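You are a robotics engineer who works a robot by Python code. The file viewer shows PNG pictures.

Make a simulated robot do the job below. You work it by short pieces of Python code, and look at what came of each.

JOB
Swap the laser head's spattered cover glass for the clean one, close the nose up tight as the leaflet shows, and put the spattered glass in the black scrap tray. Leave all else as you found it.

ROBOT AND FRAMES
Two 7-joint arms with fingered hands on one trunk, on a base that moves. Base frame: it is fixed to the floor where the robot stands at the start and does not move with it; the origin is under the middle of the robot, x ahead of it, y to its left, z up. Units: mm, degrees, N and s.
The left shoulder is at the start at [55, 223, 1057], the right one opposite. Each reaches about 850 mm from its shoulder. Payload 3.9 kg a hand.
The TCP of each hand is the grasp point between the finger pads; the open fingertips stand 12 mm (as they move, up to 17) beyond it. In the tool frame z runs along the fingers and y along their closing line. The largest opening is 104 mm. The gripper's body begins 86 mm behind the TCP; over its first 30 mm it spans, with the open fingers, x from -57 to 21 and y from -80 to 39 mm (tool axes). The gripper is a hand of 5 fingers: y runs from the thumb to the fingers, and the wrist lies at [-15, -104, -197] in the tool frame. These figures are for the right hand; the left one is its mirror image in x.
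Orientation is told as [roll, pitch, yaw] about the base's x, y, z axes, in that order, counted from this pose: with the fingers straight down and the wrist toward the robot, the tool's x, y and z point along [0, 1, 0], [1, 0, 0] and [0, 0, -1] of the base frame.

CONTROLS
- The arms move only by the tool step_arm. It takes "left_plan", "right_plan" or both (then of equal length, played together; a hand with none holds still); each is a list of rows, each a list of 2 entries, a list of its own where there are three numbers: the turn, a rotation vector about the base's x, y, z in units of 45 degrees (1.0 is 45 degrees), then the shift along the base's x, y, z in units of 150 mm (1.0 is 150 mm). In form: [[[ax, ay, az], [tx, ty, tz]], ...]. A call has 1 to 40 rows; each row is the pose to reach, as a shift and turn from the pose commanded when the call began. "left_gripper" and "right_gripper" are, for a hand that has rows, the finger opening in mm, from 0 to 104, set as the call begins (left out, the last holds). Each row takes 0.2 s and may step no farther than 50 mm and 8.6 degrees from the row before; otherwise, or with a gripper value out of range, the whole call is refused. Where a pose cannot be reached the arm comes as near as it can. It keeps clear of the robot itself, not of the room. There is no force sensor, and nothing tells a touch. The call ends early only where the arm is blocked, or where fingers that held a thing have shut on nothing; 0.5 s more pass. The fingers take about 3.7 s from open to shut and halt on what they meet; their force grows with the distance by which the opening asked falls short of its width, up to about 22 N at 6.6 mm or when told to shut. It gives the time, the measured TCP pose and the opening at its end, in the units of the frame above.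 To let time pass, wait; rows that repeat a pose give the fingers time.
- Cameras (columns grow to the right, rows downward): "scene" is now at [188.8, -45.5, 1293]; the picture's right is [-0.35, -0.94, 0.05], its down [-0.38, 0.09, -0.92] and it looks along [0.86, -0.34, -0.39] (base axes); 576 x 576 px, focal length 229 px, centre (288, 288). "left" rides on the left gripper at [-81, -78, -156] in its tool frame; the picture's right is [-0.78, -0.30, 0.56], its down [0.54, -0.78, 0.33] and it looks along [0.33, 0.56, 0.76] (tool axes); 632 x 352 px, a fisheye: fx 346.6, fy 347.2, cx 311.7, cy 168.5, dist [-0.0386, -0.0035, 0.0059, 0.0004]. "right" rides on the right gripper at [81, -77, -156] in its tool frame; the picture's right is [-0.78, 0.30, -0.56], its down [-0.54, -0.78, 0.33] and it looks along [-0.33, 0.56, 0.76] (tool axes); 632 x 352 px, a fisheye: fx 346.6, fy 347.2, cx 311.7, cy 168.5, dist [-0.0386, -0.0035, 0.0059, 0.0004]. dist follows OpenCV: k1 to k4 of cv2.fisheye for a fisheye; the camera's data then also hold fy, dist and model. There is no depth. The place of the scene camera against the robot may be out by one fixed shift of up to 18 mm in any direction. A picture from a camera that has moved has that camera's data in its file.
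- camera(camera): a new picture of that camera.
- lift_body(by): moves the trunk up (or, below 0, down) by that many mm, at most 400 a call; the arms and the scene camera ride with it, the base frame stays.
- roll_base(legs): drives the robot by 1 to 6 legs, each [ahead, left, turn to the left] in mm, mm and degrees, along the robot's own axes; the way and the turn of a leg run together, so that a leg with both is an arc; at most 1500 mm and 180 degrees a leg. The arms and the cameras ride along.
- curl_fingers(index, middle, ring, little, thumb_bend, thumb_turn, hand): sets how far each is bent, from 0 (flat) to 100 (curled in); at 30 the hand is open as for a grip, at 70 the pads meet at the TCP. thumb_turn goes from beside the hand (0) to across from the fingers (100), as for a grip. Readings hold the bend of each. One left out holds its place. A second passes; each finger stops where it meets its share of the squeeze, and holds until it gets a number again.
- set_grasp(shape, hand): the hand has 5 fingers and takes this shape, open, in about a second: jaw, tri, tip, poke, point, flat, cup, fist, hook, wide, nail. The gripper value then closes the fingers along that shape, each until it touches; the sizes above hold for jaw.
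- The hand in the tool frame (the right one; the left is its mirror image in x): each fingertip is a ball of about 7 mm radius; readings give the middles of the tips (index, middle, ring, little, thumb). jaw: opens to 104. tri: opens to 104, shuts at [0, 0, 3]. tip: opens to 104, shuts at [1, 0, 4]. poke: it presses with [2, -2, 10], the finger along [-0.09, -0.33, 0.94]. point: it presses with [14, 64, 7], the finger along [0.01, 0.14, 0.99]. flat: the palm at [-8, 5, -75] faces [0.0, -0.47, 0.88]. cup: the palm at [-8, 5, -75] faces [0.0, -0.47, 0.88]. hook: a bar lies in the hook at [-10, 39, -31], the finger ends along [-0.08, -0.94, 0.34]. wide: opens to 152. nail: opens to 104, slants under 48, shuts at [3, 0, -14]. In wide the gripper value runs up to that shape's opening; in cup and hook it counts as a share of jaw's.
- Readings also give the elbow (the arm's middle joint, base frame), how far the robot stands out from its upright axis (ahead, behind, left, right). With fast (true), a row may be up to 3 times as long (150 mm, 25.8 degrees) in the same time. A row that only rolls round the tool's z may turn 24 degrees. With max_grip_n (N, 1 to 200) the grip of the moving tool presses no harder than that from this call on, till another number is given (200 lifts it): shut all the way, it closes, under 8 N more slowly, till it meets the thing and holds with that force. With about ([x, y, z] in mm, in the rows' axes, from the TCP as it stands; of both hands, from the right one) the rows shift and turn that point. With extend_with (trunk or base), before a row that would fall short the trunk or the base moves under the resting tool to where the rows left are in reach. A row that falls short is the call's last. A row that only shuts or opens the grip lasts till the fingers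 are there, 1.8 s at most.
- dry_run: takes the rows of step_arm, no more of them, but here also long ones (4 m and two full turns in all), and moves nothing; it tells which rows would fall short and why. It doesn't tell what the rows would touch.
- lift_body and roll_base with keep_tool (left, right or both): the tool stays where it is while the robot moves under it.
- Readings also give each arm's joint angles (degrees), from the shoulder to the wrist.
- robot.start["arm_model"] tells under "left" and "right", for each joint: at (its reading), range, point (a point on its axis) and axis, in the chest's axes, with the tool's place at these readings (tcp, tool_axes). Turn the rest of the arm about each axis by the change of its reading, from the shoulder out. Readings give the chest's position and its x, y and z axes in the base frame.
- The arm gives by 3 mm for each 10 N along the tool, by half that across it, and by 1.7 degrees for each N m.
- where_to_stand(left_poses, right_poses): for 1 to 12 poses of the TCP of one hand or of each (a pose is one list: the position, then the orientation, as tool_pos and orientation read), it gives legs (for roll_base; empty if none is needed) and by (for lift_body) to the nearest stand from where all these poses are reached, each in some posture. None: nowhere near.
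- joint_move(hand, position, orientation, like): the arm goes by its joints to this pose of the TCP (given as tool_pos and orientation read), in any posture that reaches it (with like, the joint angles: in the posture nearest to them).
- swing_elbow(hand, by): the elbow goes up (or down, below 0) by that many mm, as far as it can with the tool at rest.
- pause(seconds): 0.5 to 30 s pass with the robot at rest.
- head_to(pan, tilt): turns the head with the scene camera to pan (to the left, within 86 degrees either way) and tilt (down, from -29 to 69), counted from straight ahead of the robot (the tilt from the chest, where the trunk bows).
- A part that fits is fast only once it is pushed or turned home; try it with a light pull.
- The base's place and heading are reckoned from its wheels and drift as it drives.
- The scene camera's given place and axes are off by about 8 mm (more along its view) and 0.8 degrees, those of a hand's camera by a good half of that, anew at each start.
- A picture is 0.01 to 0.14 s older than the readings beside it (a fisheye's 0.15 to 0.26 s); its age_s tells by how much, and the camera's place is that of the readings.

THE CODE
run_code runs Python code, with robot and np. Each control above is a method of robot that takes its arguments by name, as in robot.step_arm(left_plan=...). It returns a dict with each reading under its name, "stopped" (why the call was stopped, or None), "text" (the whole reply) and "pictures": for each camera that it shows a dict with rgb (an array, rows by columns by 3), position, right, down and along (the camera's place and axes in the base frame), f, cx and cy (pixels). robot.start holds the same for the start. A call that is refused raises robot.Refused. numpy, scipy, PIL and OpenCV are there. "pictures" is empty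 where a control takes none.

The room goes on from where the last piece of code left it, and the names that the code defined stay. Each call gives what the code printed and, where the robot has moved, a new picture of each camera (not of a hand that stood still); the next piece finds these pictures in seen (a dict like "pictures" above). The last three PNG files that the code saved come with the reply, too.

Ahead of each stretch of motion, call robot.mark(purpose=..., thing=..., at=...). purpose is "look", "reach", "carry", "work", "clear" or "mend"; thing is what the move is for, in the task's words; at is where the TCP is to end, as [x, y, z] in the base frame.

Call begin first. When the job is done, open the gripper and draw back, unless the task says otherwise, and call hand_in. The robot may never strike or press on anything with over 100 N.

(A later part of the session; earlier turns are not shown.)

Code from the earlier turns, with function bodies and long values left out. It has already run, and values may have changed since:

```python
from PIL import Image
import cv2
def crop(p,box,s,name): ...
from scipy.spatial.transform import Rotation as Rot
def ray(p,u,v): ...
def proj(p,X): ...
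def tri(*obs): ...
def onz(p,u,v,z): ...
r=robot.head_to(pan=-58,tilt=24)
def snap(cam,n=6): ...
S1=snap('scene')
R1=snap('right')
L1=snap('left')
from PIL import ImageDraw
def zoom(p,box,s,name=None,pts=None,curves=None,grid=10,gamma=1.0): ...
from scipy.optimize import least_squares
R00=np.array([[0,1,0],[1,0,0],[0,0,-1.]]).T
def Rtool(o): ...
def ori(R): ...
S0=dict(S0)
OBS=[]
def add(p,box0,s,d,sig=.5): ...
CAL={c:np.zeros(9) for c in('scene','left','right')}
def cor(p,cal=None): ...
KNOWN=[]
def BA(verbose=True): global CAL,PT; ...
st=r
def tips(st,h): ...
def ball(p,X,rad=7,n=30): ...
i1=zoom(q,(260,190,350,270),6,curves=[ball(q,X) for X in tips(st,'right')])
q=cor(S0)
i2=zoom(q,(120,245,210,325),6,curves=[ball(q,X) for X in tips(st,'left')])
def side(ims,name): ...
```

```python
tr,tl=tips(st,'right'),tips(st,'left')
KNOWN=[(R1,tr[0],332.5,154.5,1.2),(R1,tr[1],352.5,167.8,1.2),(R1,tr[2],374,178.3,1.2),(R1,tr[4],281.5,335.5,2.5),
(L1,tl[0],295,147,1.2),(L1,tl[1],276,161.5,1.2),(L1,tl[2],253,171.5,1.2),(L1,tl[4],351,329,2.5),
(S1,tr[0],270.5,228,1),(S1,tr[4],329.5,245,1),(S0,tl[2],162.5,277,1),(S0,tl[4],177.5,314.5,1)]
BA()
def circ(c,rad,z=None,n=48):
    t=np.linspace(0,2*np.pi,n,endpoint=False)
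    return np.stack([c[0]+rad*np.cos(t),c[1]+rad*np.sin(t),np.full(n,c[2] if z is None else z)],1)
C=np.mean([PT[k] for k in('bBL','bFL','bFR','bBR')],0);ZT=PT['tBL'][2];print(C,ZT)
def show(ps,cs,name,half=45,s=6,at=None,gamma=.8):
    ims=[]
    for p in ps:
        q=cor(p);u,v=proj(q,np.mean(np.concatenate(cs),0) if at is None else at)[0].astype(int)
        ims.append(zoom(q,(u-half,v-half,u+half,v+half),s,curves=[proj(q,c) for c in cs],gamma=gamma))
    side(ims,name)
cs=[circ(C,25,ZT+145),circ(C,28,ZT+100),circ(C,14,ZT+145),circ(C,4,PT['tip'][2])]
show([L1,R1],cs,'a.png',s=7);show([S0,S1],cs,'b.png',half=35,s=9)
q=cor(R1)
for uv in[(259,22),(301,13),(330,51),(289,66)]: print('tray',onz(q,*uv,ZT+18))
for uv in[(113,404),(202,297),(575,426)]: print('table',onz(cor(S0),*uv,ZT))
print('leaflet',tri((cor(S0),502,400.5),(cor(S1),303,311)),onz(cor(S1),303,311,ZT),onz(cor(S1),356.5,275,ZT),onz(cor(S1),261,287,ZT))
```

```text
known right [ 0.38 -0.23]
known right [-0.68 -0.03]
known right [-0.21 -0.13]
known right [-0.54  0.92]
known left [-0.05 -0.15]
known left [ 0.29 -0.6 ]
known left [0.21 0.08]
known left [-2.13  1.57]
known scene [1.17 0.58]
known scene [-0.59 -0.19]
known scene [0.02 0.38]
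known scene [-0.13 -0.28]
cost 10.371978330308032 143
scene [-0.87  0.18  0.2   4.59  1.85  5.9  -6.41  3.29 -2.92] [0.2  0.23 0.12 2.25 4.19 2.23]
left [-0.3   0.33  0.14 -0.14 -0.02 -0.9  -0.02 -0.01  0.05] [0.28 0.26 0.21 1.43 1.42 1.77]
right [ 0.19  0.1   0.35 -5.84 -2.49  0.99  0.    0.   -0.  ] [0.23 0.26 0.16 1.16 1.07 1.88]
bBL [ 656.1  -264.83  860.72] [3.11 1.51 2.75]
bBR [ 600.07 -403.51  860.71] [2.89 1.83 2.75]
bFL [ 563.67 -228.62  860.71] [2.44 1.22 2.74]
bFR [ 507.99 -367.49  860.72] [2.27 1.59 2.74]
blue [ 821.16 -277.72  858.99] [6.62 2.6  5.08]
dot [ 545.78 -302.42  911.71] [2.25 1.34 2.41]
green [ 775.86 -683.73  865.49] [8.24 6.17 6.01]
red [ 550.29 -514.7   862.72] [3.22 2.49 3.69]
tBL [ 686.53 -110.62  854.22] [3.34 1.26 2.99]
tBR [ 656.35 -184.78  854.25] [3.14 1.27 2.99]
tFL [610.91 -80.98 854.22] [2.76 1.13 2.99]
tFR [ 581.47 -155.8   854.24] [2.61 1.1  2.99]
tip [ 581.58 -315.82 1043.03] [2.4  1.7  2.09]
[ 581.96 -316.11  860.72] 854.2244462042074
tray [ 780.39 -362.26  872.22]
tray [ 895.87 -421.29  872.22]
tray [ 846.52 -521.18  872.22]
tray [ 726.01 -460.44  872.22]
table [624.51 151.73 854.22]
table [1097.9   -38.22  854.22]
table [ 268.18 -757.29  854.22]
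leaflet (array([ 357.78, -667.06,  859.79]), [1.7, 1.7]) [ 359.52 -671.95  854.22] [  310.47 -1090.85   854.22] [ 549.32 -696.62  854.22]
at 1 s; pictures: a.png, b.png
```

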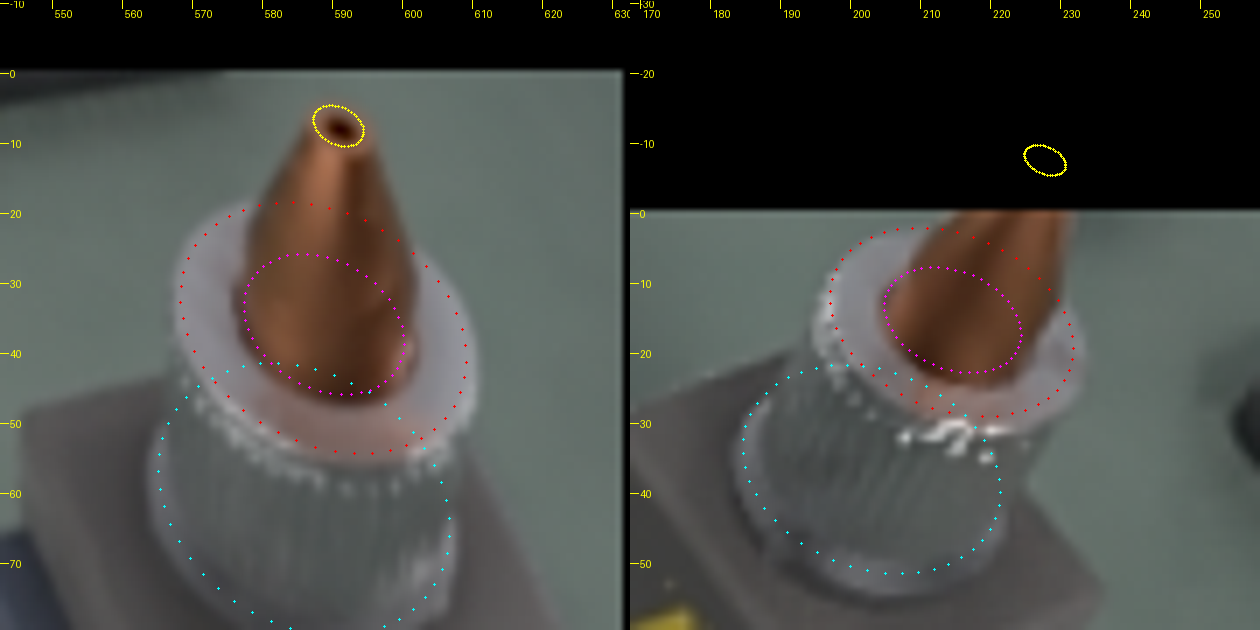

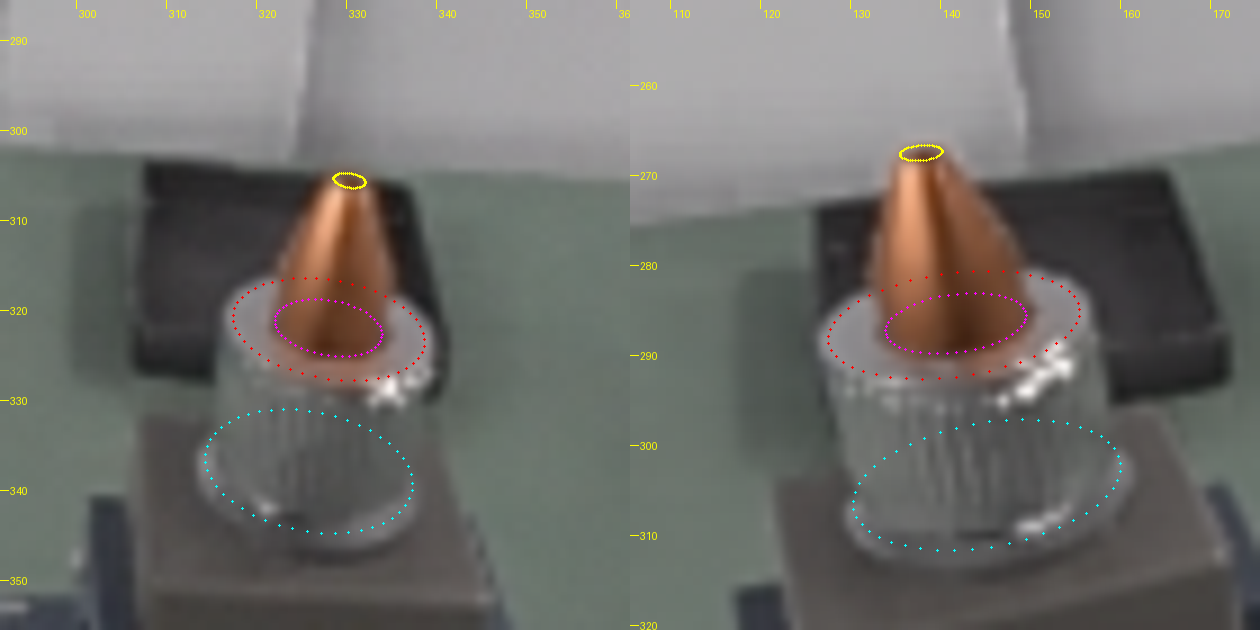

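```python
AM=robot.start['arm_model']
def fk(h,q,chest,axes):
    m=AM[h];R=np.eye(3);t=np.zeros(3);el=None;wr=None
    for i in range(7):
        if i==3: el=R@np.array(m['point'][3])+t
        if i==5: wr=R@np.array(m['point'][5])+t
        Ri=Rot.from_rotvec(np.array(m['axis'][i])*np.radians(q[i]-m['at'][i])).as_matrix();p=np.array(m['point'][i])
        t=R@(p-Ri@p)+t;R=R@Ri
    A=np.array(axes).T;c=np.array(chest)
    return A@(R@np.array(m['tcp'])+t)+c,A@R@np.array(m['tool_axes']).T,A@el+c,A@wr+c
print(fk('right',st['right_joint angles'],st['chest position'],st['chest axes']))
def rows_to(p0,Rr0,poses):
    return [[list(Rot.from_matrix(R@Rr0.T).as_rotvec(degrees=True)/45),list((np.array(p)-p0)/150)] for p,R in poses]
p0=np.array(st['right_tool_pos']);Rr0=Rtool(st['right_orientation'])
for y in(-90,-60,-40,-20,0,30,60,90,110,130,150):
    d=robot.dry_run(right_plan=rows_to(p0,Rr0,[([582,-316,1080],Rtool([0,0,0])),([582,-316,985],Rtool([0,0,0])),([582,-316,985],Rtool([0,0,y]))]))
    print(y,d['text'])
for y in(-20,0,30,60):
    d=robot.dry_run(right_plan=rows_to(p0,Rr0,[([582,-316,1080],Rtool([0,0,0])),([812,-441,1000],Rtool([0,0,y])),([812,-441,870],Rtool([0,0,y]))]))
    print('tray',y,d['text'])
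print(robot.where_to_stand(right_poses=[[582,-316,985,0,0,-30],[582,-316,985,0,0,100],[812,-441,870,0,0,0],[634,-133,870,0,0,30]])['text'])
```

```text
(array([ 311.  , -469.39, 1159.97]), array([[ 0.,  1., -0.],
       [ 1., -0., -0.],
       [-0., -0., -1.]]), array([ -41.65, -509.09, 1185.54]), array([ 206.82, -484.13, 1357.35]))
-90 every row is in reach
right fingertips at the last pose, as now bent (base frame): [[587.0, -373.0, 985.0], [570.0, -374.0, 984.0], [553.0, -374.0, 988.0], [538.0, -372.0, 1007.0], [581.0, -256.0, 986.0]]
-60 every row is in reach
right fingertips at the last pose, as now bent (base frame): [[615.0, -363.0, 985.0], [601.0, -372.0, 984.0], [586.0, -380.0, 988.0], [572.0, -386.0, 1007.0], [551.0, -264.0, 986.0]]
-40 every row is in reach
right fingertips at the last pose, as now bent (base frame): [[629.0, -348.0, 985.0], [619.0, -362.0, 984.0], [608.0, -375.0, 988.0], [597.0, -385.0, 1007.0], [535.0, -277.0, 986.0]]
-20 every row is in reach
right fingertips at the last pose, as now bent (base frame): [[637.0, -330.0, 985.0], [632.0, -346.0, 984.0], [626.0, -362.0, 988.0], [620.0, -375.0, 1007.0], [525.0, -295.0, 986.0]]
0 every row is in reach
right fingertips at the last pose, as now bent (base frame): [[639.0, -309.0, 985.0], [640.0, -326.0, 984.0], [640.0, -343.0, 988.0], [638.0, -358.0, 1007.0], [522.0, -315.0, 986.0]]
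30 every row is in reach
right fingertips at the last pose, as now bent (base frame): [[628.0, -281.0, 985.0], [637.0, -295.0, 984.0], [646.0, -310.0, 988.0], [651.0, -324.0, 1007.0], [530.0, -345.0, 986.0]]
60 every row is in reach
right fingertips at the last pose, as now bent (base frame): [[604.0, -262.0, 985.0], [620.0, -270.0, 984.0], [634.0, -278.0, 988.0], [646.0, -288.0, 1007.0], [551.0, -367.0, 986.0]]
90 every row is in reach
right fingertips at the last pose, as now bent (base frame): [[575.0, -257.0, 985.0], [592.0, -256.0, 984.0], [609.0, -256.0, 988.0], [624.0, -258.0, 1007.0], [581.0, -374.0, 986.0]]
110 every row is in reach
right fingertips at the last pose, as now bent (base frame): [[555.0, -263.0, 985.0], [571.0, -256.0, 984.0], [587.0, -250.0, 988.0], [601.0, -247.0, 1007.0], [601.0, -371.0, 986.0]]
130 right hand would fall short: row 3 (row 3: joint 1, 2 at its end (1 is at the shoulder); short by 1.0 mm and 20.0 degrees; no clear posture reaches the last pose from here; it does with the base 100.0 mm ahead and 0.0 to the left; it does with the tool turned by [-23.0, -19.0, 0.0] degrees about the base axes; with extend_with the robot looks for a place from which the rows are in reach)
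right fingertips at the last pose, as now bent (base frame): [[539.0, -275.0, 985.0], [551.0, -263.0, 984.0], [564.0, -252.0, 988.0], [577.0, -244.0, 1007.0], [619.0, -361.0, 986.0]]
150 right hand would fall short: row 3 (row 3: joint 1, 2 at its end (1 is at the shoulder); short by 1.0 mm and 40.0 degrees; no clear posture reaches the last pose from here; it does with the base 100.0 mm ahead and 0.0 to the left; it does with the tool turned by [-15.0, -26.0, 0.0] degrees about the base axes; with extend_with the robot looks for a place from which the rows are in reach)
right fingertips at the last pose, as now bent (base frame): [[527.0, -292.0, 985.0], [535.0, -276.0, 984.0], [544.0, -262.0, 988.0], [553.0, -250.0, 1007.0], [632.0, -345.0, 986.0]]
tray -20 right hand would fall short: row 2, 3 (row 2: joint 2 at its end (1 is at the shoulder); short by 109.0 mm and 8.0 degrees; no clear posture reaches the last pose from here; it does with the base 100.0 mm ahead and 0.0 to the left; with extend_with the robot looks for a place from which the rows are in reach)
right fingertips at the last pose, as now bent (base frame): [[867.0, -455.0, 870.0], [862.0, -471.0, 869.0], [856.0, -487.0, 873.0], [850.0, -500.0, 892.0], [755.0, -420.0, 871.0]]
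tray 0 right hand would fall short: row 2, 3 (row 2: joint 2 at its end (1 is at the shoulder); short by 110.0 mm and 0.0 degrees; no clear posture reaches the last pose from here; it does with the base 100.0 mm ahead and 0.0 to the left and the trunk moved by -150.0; with extend_with the robot looks for a place from which the rows are in reach)
right fingertips at the last pose, as now bent (base frame): [[869.0, -434.0, 870.0], [870.0, -451.0, 869.0], [870.0, -468.0, 873.0], [868.0, -483.0, 892.0], [752.0, -440.0, 871.0]]
tray 30 right hand would fall short: row 2, 3 (row 2: joint 2 at its end (1 is at the shoulder); short by 123.0 mm and 13.0 degrees; no clear posture reaches the last pose from here; it does with the base 200.0 mm ahead and 0.0 to the left; with extend_with the robot looks for a place from which the rows are in reach)
right fingertips at the last pose, as now bent (base frame): [[858.0, -406.0, 870.0], [867.0, -420.0, 869.0], [876.0, -435.0, 873.0], [881.0, -449.0, 892.0], [760.0, -470.0, 871.0]]
tray 60 right hand would fall short: row 2, 3 (row 2: joint 2 at its end (1 is at the shoulder); short by 142.0 mm and 31.0 degrees; no clear posture reaches the last pose from here; it does with the base 200.0 mm ahead and 0.0 to the left and the trunk moved by -150.0; with extend_with the robot looks for a place from which the rows are in reach)
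right fingertips at the last pose, as now bent (base frame): [[834.0, -387.0, 870.0], [850.0, -395.0, 869.0], [864.0, -403.0, 873.0], [876.0, -413.0, 892.0], [781.0, -492.0, 871.0]]
legs: [[150.0, -75.0, 0.0]]
by: -100.0
at 1 s; pictures: scene
```

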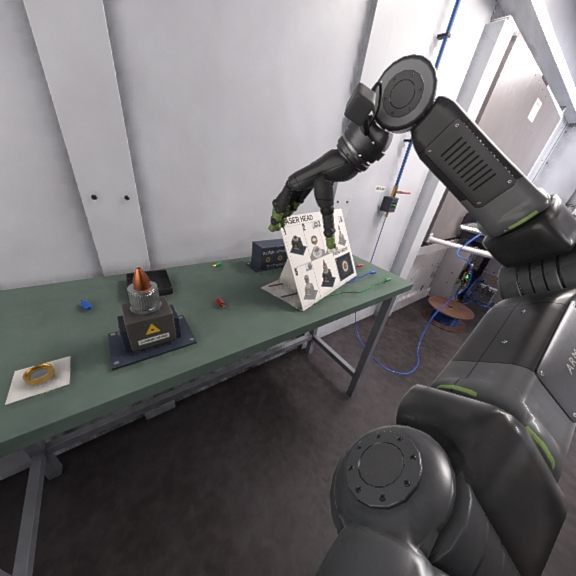

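```python
def ortho(p,z,x0,x1,y0,y1,s=1.0):
    xs=np.arange(x1,x0,-1/s);ys=np.arange(y1,y0,-1/s)
    X,Y=np.meshgrid(xs,ys,indexing='ij')
    uv=proj(cor(p),np.stack([X.ravel(),Y.ravel(),np.full(X.size,z)],1)).reshape(X.shape+(2,)).astype(np.float32)
    im=Image.fromarray(cv2.remap(np.asarray(p['rgb']).astype(np.uint8),uv[...,0],uv[...,1],cv2.INTER_CUBIC))
    d=ImageDraw.Draw(im);g=100 if x1-x0>300 else 10
    for x in range(-(-x0//g)*g,x1,g): d.line([(0,(x1-x)*s),(10,(x1-x)*s)],fill=(255,255,0));d.text((12,(x1-x)*s-5),str(x),fill=(255,255,0))
    for y in range(-(-y0//g)*g,y1,g): d.line([((y1-y)*s,0),((y1-y)*s,10)],fill=(255,255,0));d.text(((y1-y)*s-10,12),str(y),fill=(255,255,0))
    return im
ortho(S0,854,100,1100,-900,300,1).save('a.png')
for d0 in([90,-40],[110,-45],[130,-55],[150,-60]):
    o=np.array(d0+[0])
    for y in(-20,0,20):
        d=robot.dry_run(right_plan=rows_to(p0,Rr0,[([582,-316,1080]-o,Rtool([0,0,y])),([582,-316,985]-o,Rtool([0,0,y])),([780,-425,980]-o,Rtool([0,0,y])),([800,-436,870]-o,Rtool([0,0,y]))]))
        print(d0,y,d['text'].split('\n')[0])
print(onz(cor(R1),50,290,350),onz(cor(R1),50,290,500),onz(cor(L1),540,336,350),onz(cor(L1),540,336,500))
```

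```text
[90, -40] -20 every row is in reach
[90, -40] 0 every row is in reach
[90, -40] 20 every row is in reach
[110, -45] -20 every row is in reach
[110, -45] 0 every row is in reach
[110, -45] 20 every row is in reach
[130, -55] -20 every row is in reach
[130, -55] 0 every row is in reach
[130, -55] 20 every row is in reach
[150, -60] -20 every row is in reach
[150, -60] 0 every row is in reach
[150, -60] 20 every row is in reach
[ 157.69 -242.19  350.  ] [ 170.01 -264.74  500.  ] [ 272.99 -105.77  350.  ] [ 297.01 -104.82  500.  ]
at 1 s; pictures: scene, a.png
```

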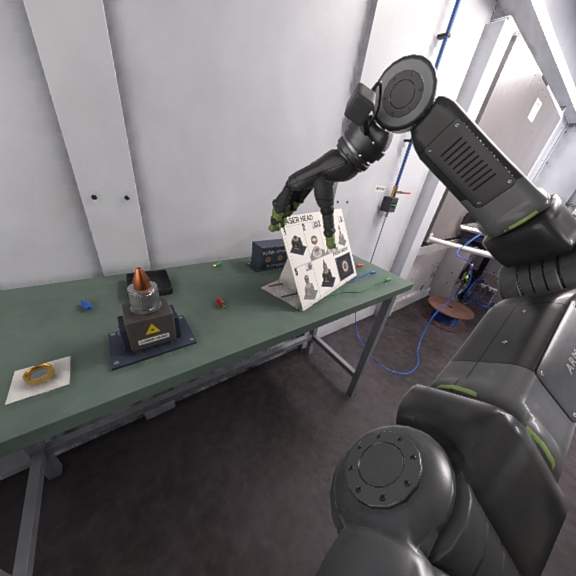

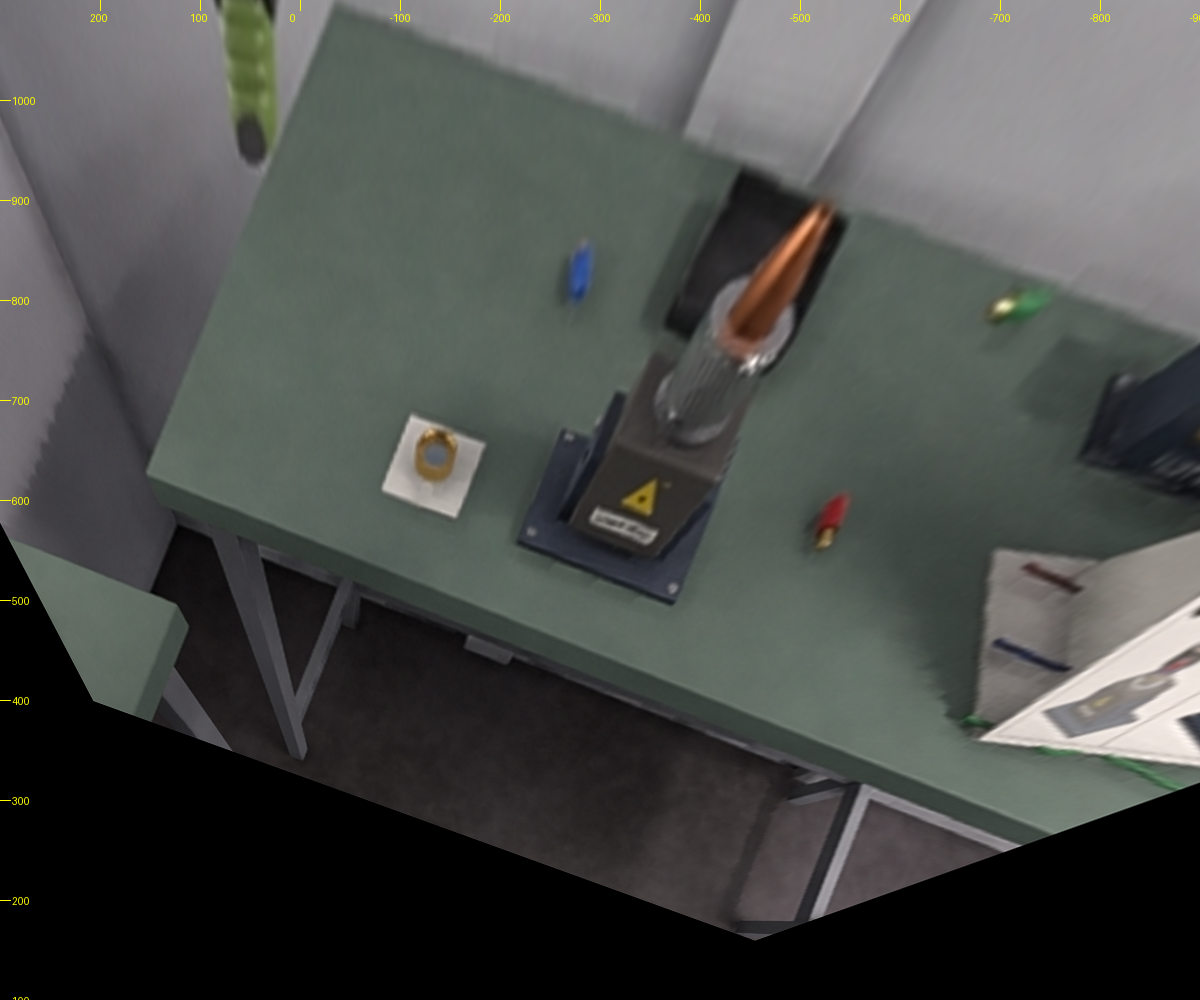

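```python
o=np.array([100,-50,0])
def dry(seq,o=np.zeros(3),h='right',s=None):
    s=s or st
    d=robot.dry_run(**{h+'_plan':rows_to(np.array(s[h+'_tool_pos']),Rtool(s[h+'_orientation']),[(np.array(p)-o,Rtool([0,0,y]) if np.isscalar(y) else y) for p,y in seq])})
    return d['text'].split('\n')[0]
H=lambda z:[582,-316,z]
for y0,y1 in((-90,90),(-70,110),(-60,120),(-40,140),(-110,70)):
    print(y0,y1,dry([(H(1080),y0/2),(H(1060),y0),(H(985),y0),(H(985),(y0+y1)/2),(H(985),y1),(H(1085),y1),([490,-425,1085],0),([490,-425,880],0)],o))
for y in(-30,-20,0,20):
    print(y,dry([(H(1100),y),(H(985),y),(H(1100),y),([490,-425,1085],y),([490,-425,875],y),([464,-490,870],y),([445,-552,865],y),([445,-552,1050],y),(H(1050),y),([790,-430,980],y),([805,-438,870],y),([790,-430,980],y),(H(1050),y),([634,-133,1000],y),([634,-133,865],y)],o))
print('leaflet top',tri((cor(S0),482,274.5),(cor(S1),280.5,218.5)), onz(cor(S0),482,274.5,1100))
# left parking pose: fingers toward the right, palm inward
def Rfrom(z,y):
    z=np.array(z,float);z/=np.linalg.norm(z);y=np.array(y,float);y-=z*(y@z);y/=np.linalg.norm(y);return np.stack([np.cross(y,z),y,z],1)
def campose(h,pos,R):
    p={'left':L1,'right':R1}[h];q=cor(p);R0_=Rtool(r[h+'_orientation']);M=R@R0_.T
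    q=dict(q);q['position']=np.array(pos)+M@(q['position']-np.array(r[h+'_tool_pos']))
    for k in('right','down','along'):q[k]=M@q[k]
    return q
st1=r
for pos,z in(([600,30,1060],[.25,-.75,-.6]),([620,20,1020],[.2,-.85,-.5]),([640,20,1000],[.2,-.9,-.45])):
    RL=Rfrom(z,[1,0.2,0]);q=campose('left',pos,RL)
    print(ori(RL),q['position'],proj(q,[H(985),[634,-133,860],[805,-438,870]]),dry([(pos,RL)],o,'left'))
```

```text
-90 90 every row is in reach
-70 110 every row is in reach
-60 120 every row is in reach
-40 140 right hand would fall short: row 6 (row 6: joint 2, 6 at its end (1 is at the shoulder); short by 8.0 mm and 0.0 degrees; another posture of the arm reaches the last pose; with extend_with the robot looks for a place from which the rows are in reach)
-110 70 right hand would fall short: row 2, 3 (row 2: joint 2, 6 at its end (1 is at the shoulder); short by 8.0 mm and 24.0 degrees; another posture of the arm reaches the last pose; with extend_with the robot looks for a place from which the rows are in reach)
-30 right hand would fall short: row 14, 15 (row 14: joint 2 at its end (1 is at the shoulder); short by 65.0 mm and 0.0 degrees; another posture of the arm reaches the last pose; with extend_with the robot looks for a place from which the rows are in reach)
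-20 right hand would fall short: row 14, 15 (row 14: joint 2 at its end (1 is at the shoulder); short by 45.0 mm and 0.0 degrees; another posture of the arm reaches the last pose; with extend_with the robot looks for a place from which the rows are in reach)
0 right hand would fall short: row 14, 15 (row 14: joint 2 at its end (1 is at the shoulder); short by 8.0 mm and 0.0 degrees; another posture of the arm reaches the last pose; with extend_with the robot looks for a place from which the rows are in reach)
20 every row is in reach
leaflet top (array([ 556.99, -787.25, 1088.51]), [1.0, 1.0]) [ 537.16 -747.95 1100.  ]
[-52.72  -3.44  15.82] [ 495.04   79.02 1214.73] [[569.22 287.52]
 [395.52 304.12]
 [515.26 208.63]] every row is in reach
[-60.2   -0.83  12.76] [ 520.47   95.79 1167.35] [[559.35 291.2 ]
 [378.78 305.8 ]
 [492.75 209.53]] every row is in reach
[-63.98  -0.48  12.29] [ 539.99  106.18 1141.19] [[562.39 304.16]
 [380.13 319.29]
 [488.75 219.89]] every row is in reach
at 1 s; pictures: scene
```

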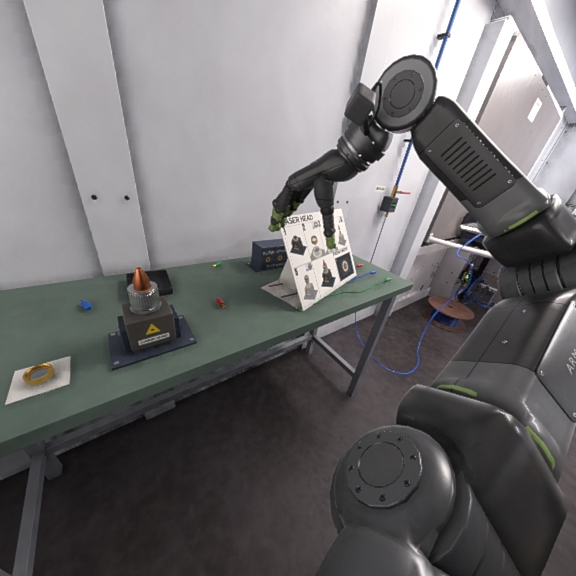

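```python
def ik(h,pos,R,q0,chest,axes,w=0.02,qref=None):
    rg=np.array(AM[h]['range']);mid=rg.mean(1);hw=(rg[:,1]-rg[:,0])/2
    def f(q):
        p,Rr,el,wr=fk(h,q,chest,axes)
        return np.concatenate([p-pos,Rot.from_matrix(Rr@R.T).as_rotvec(degrees=True)*3,((q-mid)/hw)**3*.5 if qref is None else w*(q-qref)])
    s=least_squares(f,np.clip(q0,rg[:,0]+1,rg[:,1]-1),bounds=(rg[:,0],rg[:,1]))
    return s.x,np.linalg.norm(s.fun[:6]),fk(h,s.x,chest,axes)[2]
ch=np.array(st['chest position'])+o;ax=st['chest axes']
np.set_printoptions(precision=1,suppress=True,linewidth=150)
q=np.array([100,60,-70,100,100,-80,0.])
for p,y in[(H(1080),0),(H(1080),-30),(H(1075),-60),(H(985),-60),(H(985),-20),(H(985),20),(H(985),70),(H(985),120),(H(1085),120),(H(1085),60),([490,-425,1060],20),([490,-425,875],0),([445,-552,865],0),([805,-438,870],0),([634,-133,865],0),([634,-133,865],20)]:
    q,e,el=ik('right',np.array(p),Rtool([0,0,y]),q,ch,ax);print(p,y,q,round(e,1),el)
rng=np.random.default_rng(0);rg=np.array(AM['right']['range'])
for i in range(12):
    q,e,el=ik('right',np.array(H(1080)),Rtool([0,0,-30]),rng.uniform(rg[:,0],rg[:,1]),ch,ax)
    if e<1: print(q,el)
```

```text
[582, -316, 1080] 0 [127.5  60.3 -82.6 109.9  86.  -91.3  49.3] 0.0 [ 311.5 -547.3 1145. ]
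[582, -316, 1080] -30 [ 138.7   52.3  -97.4  109.7   83.3 -101.2   81.2] 0.0 [ 323.1 -519.5 1193.1]
[582, -316, 1075] -60 [ 147.    41.  -112.9  103.3   91.4 -107.8  109.4] 0.0 [ 334.5 -473.7 1244.3]
[582, -316, 985] -60 [ 137.    44.4 -113.7  112.2   83.9 -103.4  118.7] 0.0 [ 354.7 -488.5 1202.7]
[582, -316, 985] -20 [122.2  60.3 -92.4 120.5  72.4 -92.4  77.7] 0.0 [ 320.6 -547.1 1127.3]
[582, -316, 985] 20 [105.7  68.5 -73.4 115.9  84.7 -76.7  28.9] 0.0 [ 290.9 -570.5 1078.8]
[582, -316, 985] 70 [ 99.7  63.6 -68.   96.7 114.1 -81.6 -33.6] 0.0 [ 317.  -557.7 1066.5]
[582, -316, 985] 120 [ 111.1   49.9  -86.2   75.3  132.5 -103.7  -84.2] 0.0 [ 376.  -510.2 1105.5]
[582, -316, 1085] 120 [ 122.7   43.7  -88.2   63.9  138.4 -113.3  -81.1] 0.0 [ 384.2 -484.4 1158.3]
[582, -316, 1085] 60 [115.9  59.7 -71.3  91.  114.9 -88.2 -20.1] 0.0 [ 326.6 -546.  1115.9]
[490, -425, 1060] 20 [104.3  86.3 -54.2 114.8 101.2 -90.4  12.4] 0.0 [ 191.1 -598.5 1072.4]
[490, -425, 875] 0 [ 49.6 102.5 -42.8 133.7  70.4 -53.4  44.9] 0.0 [ 128.3 -595.4 1111. ]
[445, -552, 865] 0 [ 78.6 115.5 -76.1 120.5  90.3 -44.7   7.9] 0.0 [  40.8 -576.7 1105.2]
[805, -438, 870] 0 [ 88.3  43.2 -64.4  56.   66.8 -63.8  10.5] 0.0 [ 403.  -483.7 1018.8]
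[634, -133, 865] 0 [102.6  33.5 -93.3 109.9  55.8 -79.9  80.3] 0.0 [ 438.4 -436.9 1073.5]
[634, -133, 865] 20 [ 94.8  38.5 -83.8 109.5  58.6 -71.5  54.5] 0.0 [ 422.8 -461.  1039.5]
[-19.2 133.7  53.4 109.7 -86.   84.4 -98.4] [ 278.  -498.6 1261.2]
[139.9  52.2 -98.9 109.7 -96.2 100.4 -98.7] [ 320.9 -519.2 1196.4]
[139.9  52.2 -98.9 109.7 -96.2 100.4 -98.7] [ 320.9 -519.2 1196.4]
[-19.2 133.7  53.4 109.7 -86.   84.4 -98.4] [ 278.  -498.6 1261.2]
[-20.1 133.2  54.7 109.7  93.4 -85.3  81.7] [ 280.2 -500.3 1257.9]
[-20.1 133.2  54.7 109.7  93.4 -85.3  81.7] [ 280.2 -500.3 1257.9]
[-20.1 133.2  54.7 109.7  93.4 -85.3  81.7] [ 280.2 -500.3 1257.9]
at 1 s; pictures: none, as the robot has not moved
```

```python
from scipy.spatial.transform import Slerp
CMD={h:(np.array(st[h+'_tool_pos']),Rtool(st[h+'_orientation'])) for h in('left','right')}
def upd(res,quiet=False,h='right'):
    global st
    st=res
    if res['stopped']: print('STOPPED',res['stopped'])
    if not quiet: print('t',res['t'],res[h+'_tool_pos'],res[h+'_orientation'],'gap',res[h+'_finger_gap'],'q',res[h+'_joint angles'],'\n tips',res[h+'_fingertips'],'chest',res['chest position'])
    extra=[l for l in res['text'].split('\n') if ':' not in l or l.split(':')[0] not in res]
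    if extra: print(extra)
    return res
def RR(y): return Rtool([0,0,y]) if np.isscalar(y) else (Rtool(y) if np.ndim(y)==1 else y)
def path(h,wps):
    # wps: (pos, yaw|R, mm per row, deg per row)
    p,R=CMD[h];out=[]
    for w in wps:
        p1=np.array(w[0],float);R1_=RR(w[1]);sp=w[2] if len(w)>2 else 35;sa=w[3] if len(w)>3 else 8
        rv=Rot.from_matrix(R1_@R.T).as_rotvec(degrees=True)
        n=int(max(1,np.ceil(np.linalg.norm(p1-p)/sp-1e-6),np.ceil(np.linalg.norm(rv)/sa-1e-6)))
        for i in range(1,n+1): out.append((p+(p1-p)*i/n,Rot.from_rotvec(rv*i/n,degrees=True).as_matrix()@R))
        p,R=p1,R1_
    return out
def play(poses,h='right',grip=None,quiet=False,**kw):
    rows=[[[float(a) for a in x] for x in row] for row in rows_to(*CMD[h],poses)]
    d=robot.dry_run(**{h+'_plan':rows})['text'].split('\n')[0]
    if 'every row' not in d: raise RuntimeError(d)
    if grip is not None: kw[h+'_gripper']=grip
    res=robot.step_arm(**{h+'_plan':rows},**kw)
    CMD[h]=poses[-1];upd(res,quiet,h)
    e=np.array(res[h+'_tool_pos'])-poses[-1][0];a=Rot.from_matrix(Rtool(res[h+'_orientation'])@poses[-1][1].T).as_rotvec(degrees=True)
    if not quiet: print(' err',e,a)
    if res['stopped']:
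        CMD[h]=(np.array(res[h+'_tool_pos']),Rtool(res[h+'_orientation'])); raise RuntimeError(res['stopped'])
    return res
def go(wps,h='right',**kw): return play(path(h,wps),h,**kw)
def sync():
    for h in CMD: CMD[h]=(np.array(st[h+'_tool_pos']),Rtool(st[h+'_orientation']))
RL=Rfrom([.05,-.82,-.55],[1,.1,0]);PL=[660,25,1005]
q=campose('left',PL,RL);print(q['position'],proj(q,[H(985),[634,-133,860],[805,-438,870]]),dry([(PL,RL)],o,'left'))
robot.mark(purpose='reach',thing='laser head',at=[413,-522,1156])
upd(robot.roll_base(legs=[[100,-50,0]]));sync();print(st['robot x, y, heading'])
L2=snap('left');R2=snap('right');S2=snap('scene')
robot.mark(purpose='clear',thing='space over the clean glass',at=PL)
go([(PL,RL)],'left')
```

```text
[ 578.6  104.6 1161.2] [[581.2 267.4]
 [404.4 305.1]
 [499.8 177.3]] every row is in reach
t 3.3 [409.4, -523.1, 1157.6] [0.0, 0.0, 0.0] gap 103.6 q [53.1, 119.4, -5.9, 102.5, 119.0, -85.9, 8.0] 
 tips [[5.4, 58.3, 3.6], [-11.2, 58.6, 3.8], [-27.8, 59.2, -0.2], [-42.4, 56.8, -18.7], [-0.1, -58.5, 2.3]] chest [115.0, -54.0, 1061.2]
[102.0, -54.7, 0.0]
STOPPED stopped in row 8 (left hand): the arm was blocked; the commanded pose is now the measured one
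t 5.3 [656.5, 8.9, 1029.4] [-49.4, 0.3, 3.4] gap 103.7 q [80.1, 42.1, -47.2, 109.5, 67.7, -66.2, 80.4] 
 tips [[-6.4, 58.2, 2.9], [10.7, 59.2, 4.3], [27.9, 60.0, -0.2], [42.7, 57.3, -18.9], [1.3, -59.6, 2.7]] chest [117.1, -52.5, 1062.1]
 err [ -3.5 -16.1  24.4] [ 6.8 -0.3 -0.9]
Traceback (most recent call last):
  File "code11", line 44, in <module>
    go([(PL,RL)],'left')
    ~~^^^^^^^^^^^^^^^^^^
  File "code11", line 35, in go
    def go(wps,h='right',**kw): return play(path(h,wps),h,**kw)
                                       ~~~~^^^^^^^^^^^^^^^^^^^^
  File "code11", line 33, in play
    CMD[h]=(np.array(res[h+'_tool_pos']),Rtool(res[h+'_orientation'])); raise RuntimeError(res['stopped'])
                                                                        ^^^^^^^^^^^^^^^^^^^^^^^^^^^^^^^^^^
RuntimeError: stopped in row 8 (left hand): the arm was blocked; the commanded pose is now the measured one
at 5 s; pictures: scene, right, left
```

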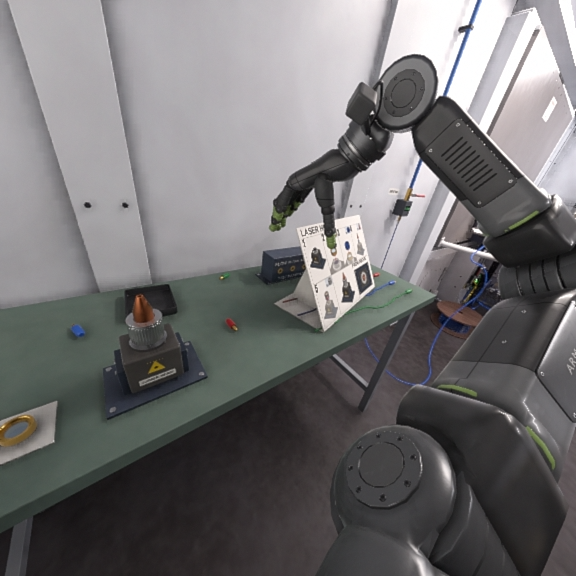

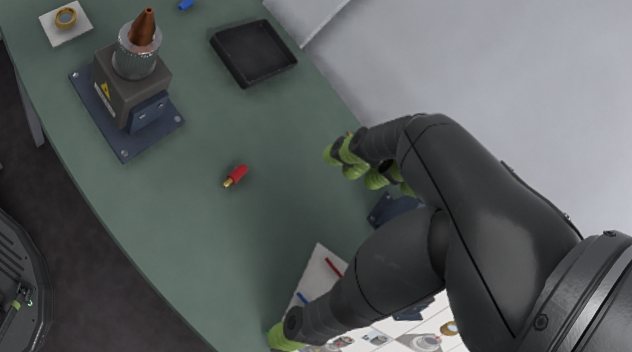

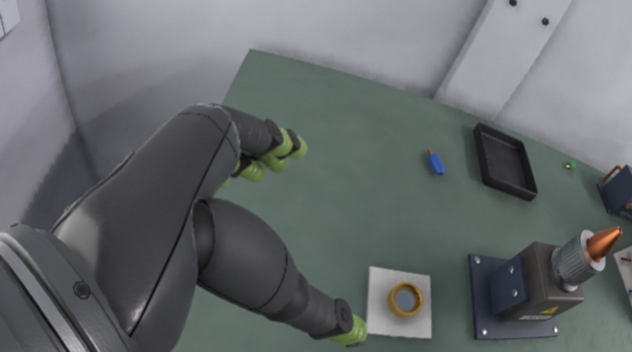

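```python
print(st['text'])
F=np.array([.928,-.372,0]);Lf=np.array([.372,.928,0])
print('elbow f,l',np.array(st['left_elbow'])@F,np.array(st['left_elbow'])@Lf)
X=onz(cor(S0),123,421,0);print('floor corner',X,X@F,X@Lf)
X=onz(cor(S0),97,455,0);print('floor edge',X,X@F,X@Lf)
L3=snap('left');S3=snap('scene');R3=snap('right')
zoom(S0,(0,150,200,576),3,'a.png',grid=20)
side([zoom(L1,(0,0,330,352),2,grid=20),zoom(L2,(0,0,330,352),2,grid=20)],'b.png')
zoom(S3,(270,205,390,340),8,'c.png',gamma=1.3)
```

```text
t: 5.3
left_tool_pos: [656.5, 8.9, 1029.4]
left_orientation: [-49.4, 0.3, 3.4]
left_finger_gap: 103.7
left_shape: jaw
left_bend: [30.0, 30.0, 30.0, 30.0, 30.0, 97.0]
left_fingertips: [[-6.4, 58.2, 2.9], [10.7, 59.2, 4.3], [27.9, 60.0, -0.2], [42.7, 57.3, -18.9], [1.3, -59.6, 2.7]]
left_joint angles: [80.1, 42.1, -47.2, 109.5, 67.7, -66.2, 80.4]
left_elbow: [400.6, 380.6, 986.7]
right_tool_pos: [411.3, -525.3, 1156.8]
right_orientation: [0.1, 0.2, -0.2]
right_finger_gap: 103.6
right_shape: jaw
right_bend: [30.0, 30.0, 30.0, 30.0, 30.0, 97.0]
right_fingertips: [[5.4, 58.3, 3.6], [-11.2, 58.6, 3.8], [-27.8, 59.2, -0.2], [-42.4, 56.8, -18.7], [-0.1, -58.5, 2.3]]
right_joint angles: [53.4, 119.4, -6.0, 102.4, 119.0, -86.0, 7.9]
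right_elbow: [55.8, -559.2, 1183.1]
left joints allow a turn about the tool's z of: [200.0, -130.0]
trunk travel left (down, up): [-180.0, 211.0]
robot x, y, heading: [102.2, -54.7, -0.1]
stands out: [632.0, 422.0, 509.0, 581.0]
chest position: [117.1, -52.5, 1062.1]
chest axes: [[0.9869, -0.0034, -0.161], [0.0037, 1.0, 0.002], [0.161, -0.0025, 0.987]]
head pan, tilt: [-57.9, 24.0]
stopped in row 8 (left hand): the arm was blocked; the commanded pose is now the measured one
elbow f,l 230.17360000000005 502.22
floor corner [1345.6  462.6    0. ] 1076.6758424795917 929.8328814871409
floor edge [1176.7  536.8    0. ] 892.2833503919255 935.8868443069769
at 5 s; pictures: a.png, b.png, c.png
```

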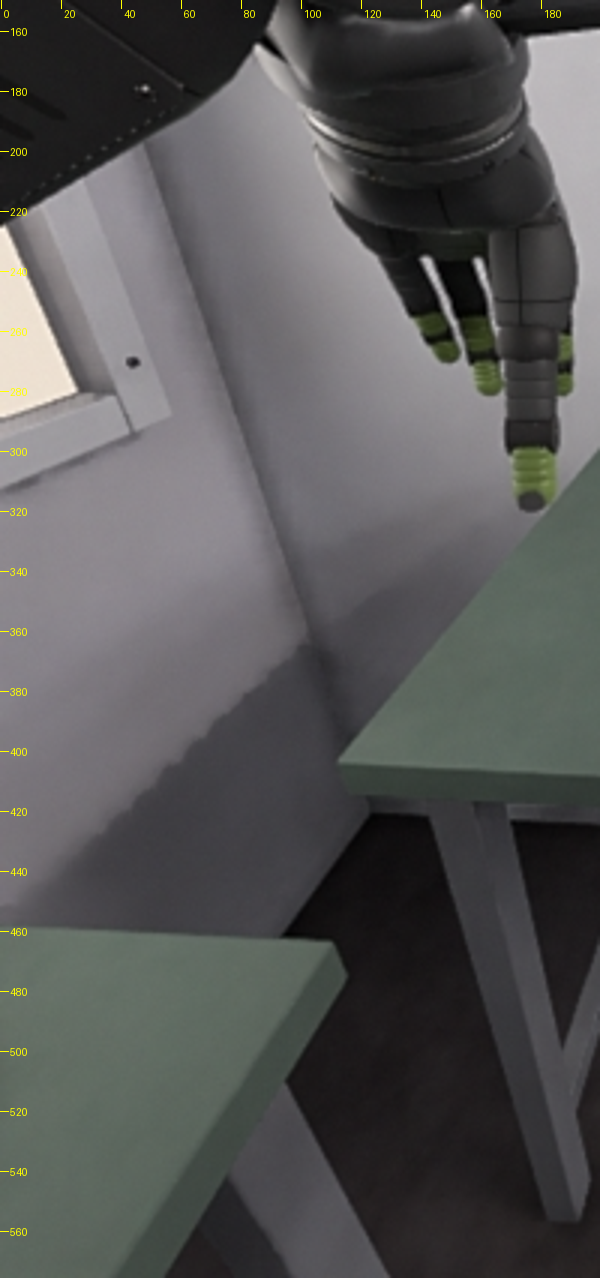

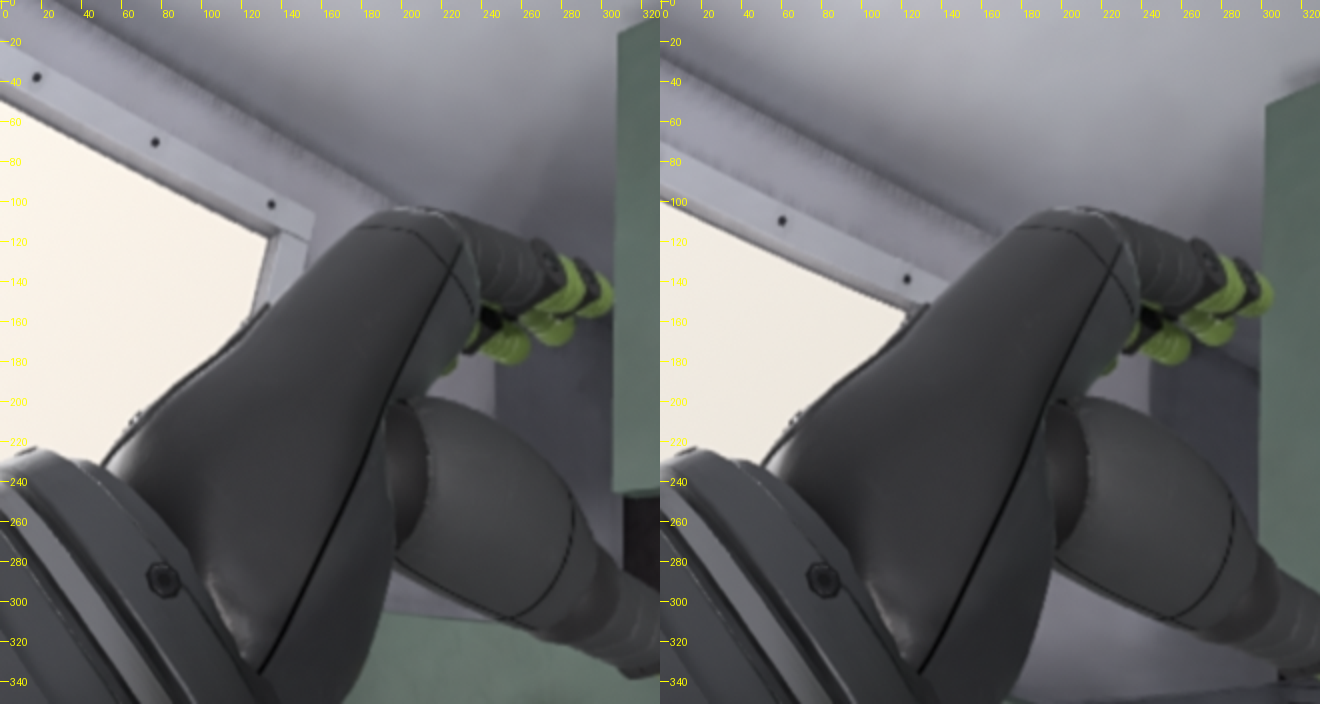

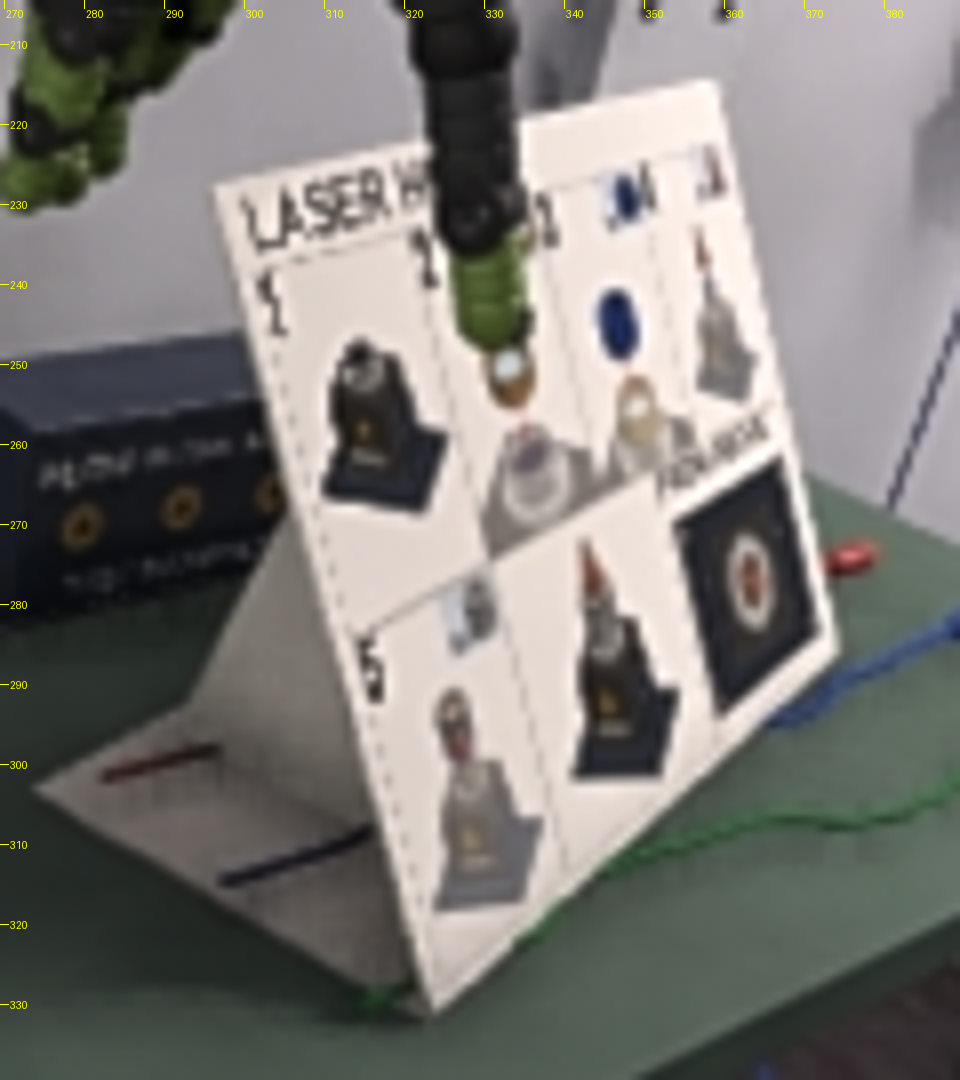

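```python
robot.mark(purpose='look',thing='left elbow and side bench',at=st['left_tool_pos'])
upd(robot.head_to(pan=50,tilt=40),h='left')
S4=snap('scene')
q=cor(S4);print(proj(q,st['left_elbow']))
zoom(S4,(0,100,576,576),2,'a.png',grid=50)
```

```text
t 7.6 [656.5, 8.8, 1029.4] [-49.4, 0.3, 3.4] gap 103.7 q [80.0, 42.2, -47.2, 109.6, 67.7, -66.2, 80.4] 
 tips [[-6.4, 58.2, 2.9], [10.7, 59.2, 4.3], [27.9, 60.0, -0.2], [42.7, 57.3, -18.9], [1.3, -59.6, 2.7]] chest [117.4, -52.7, 1062.1]
[[249.6 241.7]]
at 8 s; pictures: scene, a.png
```

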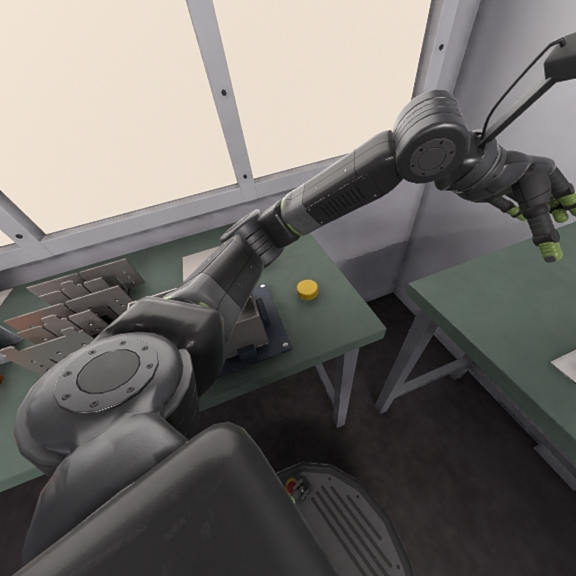

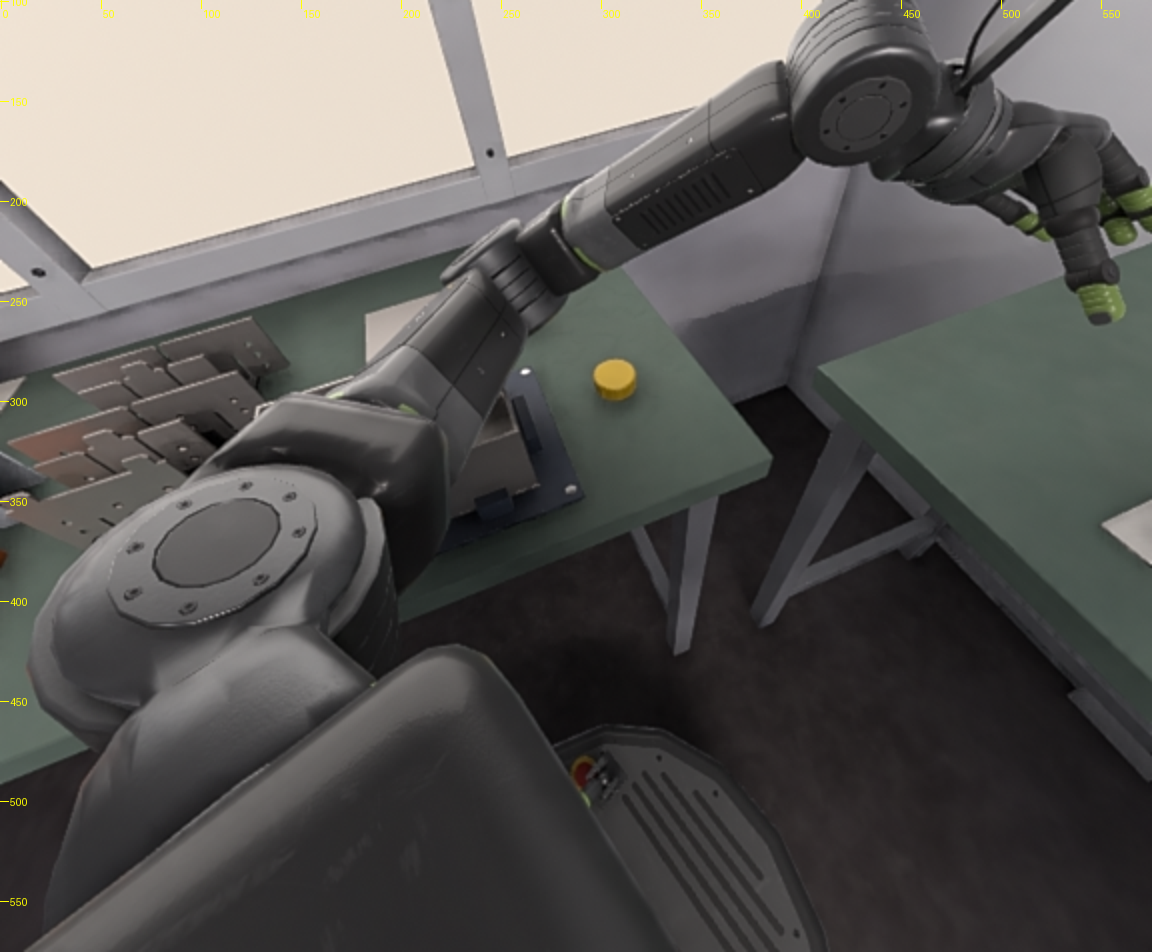

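```python
q=cor(S4);print(q['position'])
print('bench corner',tri((q,385,329),(cor(S0),110.5,463.5)))
for uv in[(262,285),(285,344),(307,290)]: print(onz(q,*uv,860))
print('body base',onz(q,269,342,860),'top',[onz(q,259,313,z) for z in(900,920,940,960)])
print(fk('left',st['left_joint angles'],st['chest position'],st['chest axes']))
zoom(S4,(160,190,340,390),6,'a.png',gamma=.7)
```

```text
[ 236.3   30.1 1239.3]
bench corner (array([486.1, 118.6, 866.6]), [0.7, 0.7])
[399.6 385.9 860. ]
[337.7 228.6 860. ]
[460.3 296.1 860. ]
body base [318.7 253.5 860. ] top [array([334.2, 292.8, 900. ]), array([328.4, 277.3, 920. ]), array([322.6, 261.8, 940. ]), array([316.9, 246.3, 960. ])]
(array([ 656.3,   13.3, 1028.2]), array([[-0. ,  1. ,  0. ],
       [ 0.6,  0.1, -0.8],
       [-0.8, -0. , -0.7]]), array([400.7, 380.8, 985.9]), array([ 543.2,  166.3, 1145.8]))
at 8 s; pictures: a.png
```

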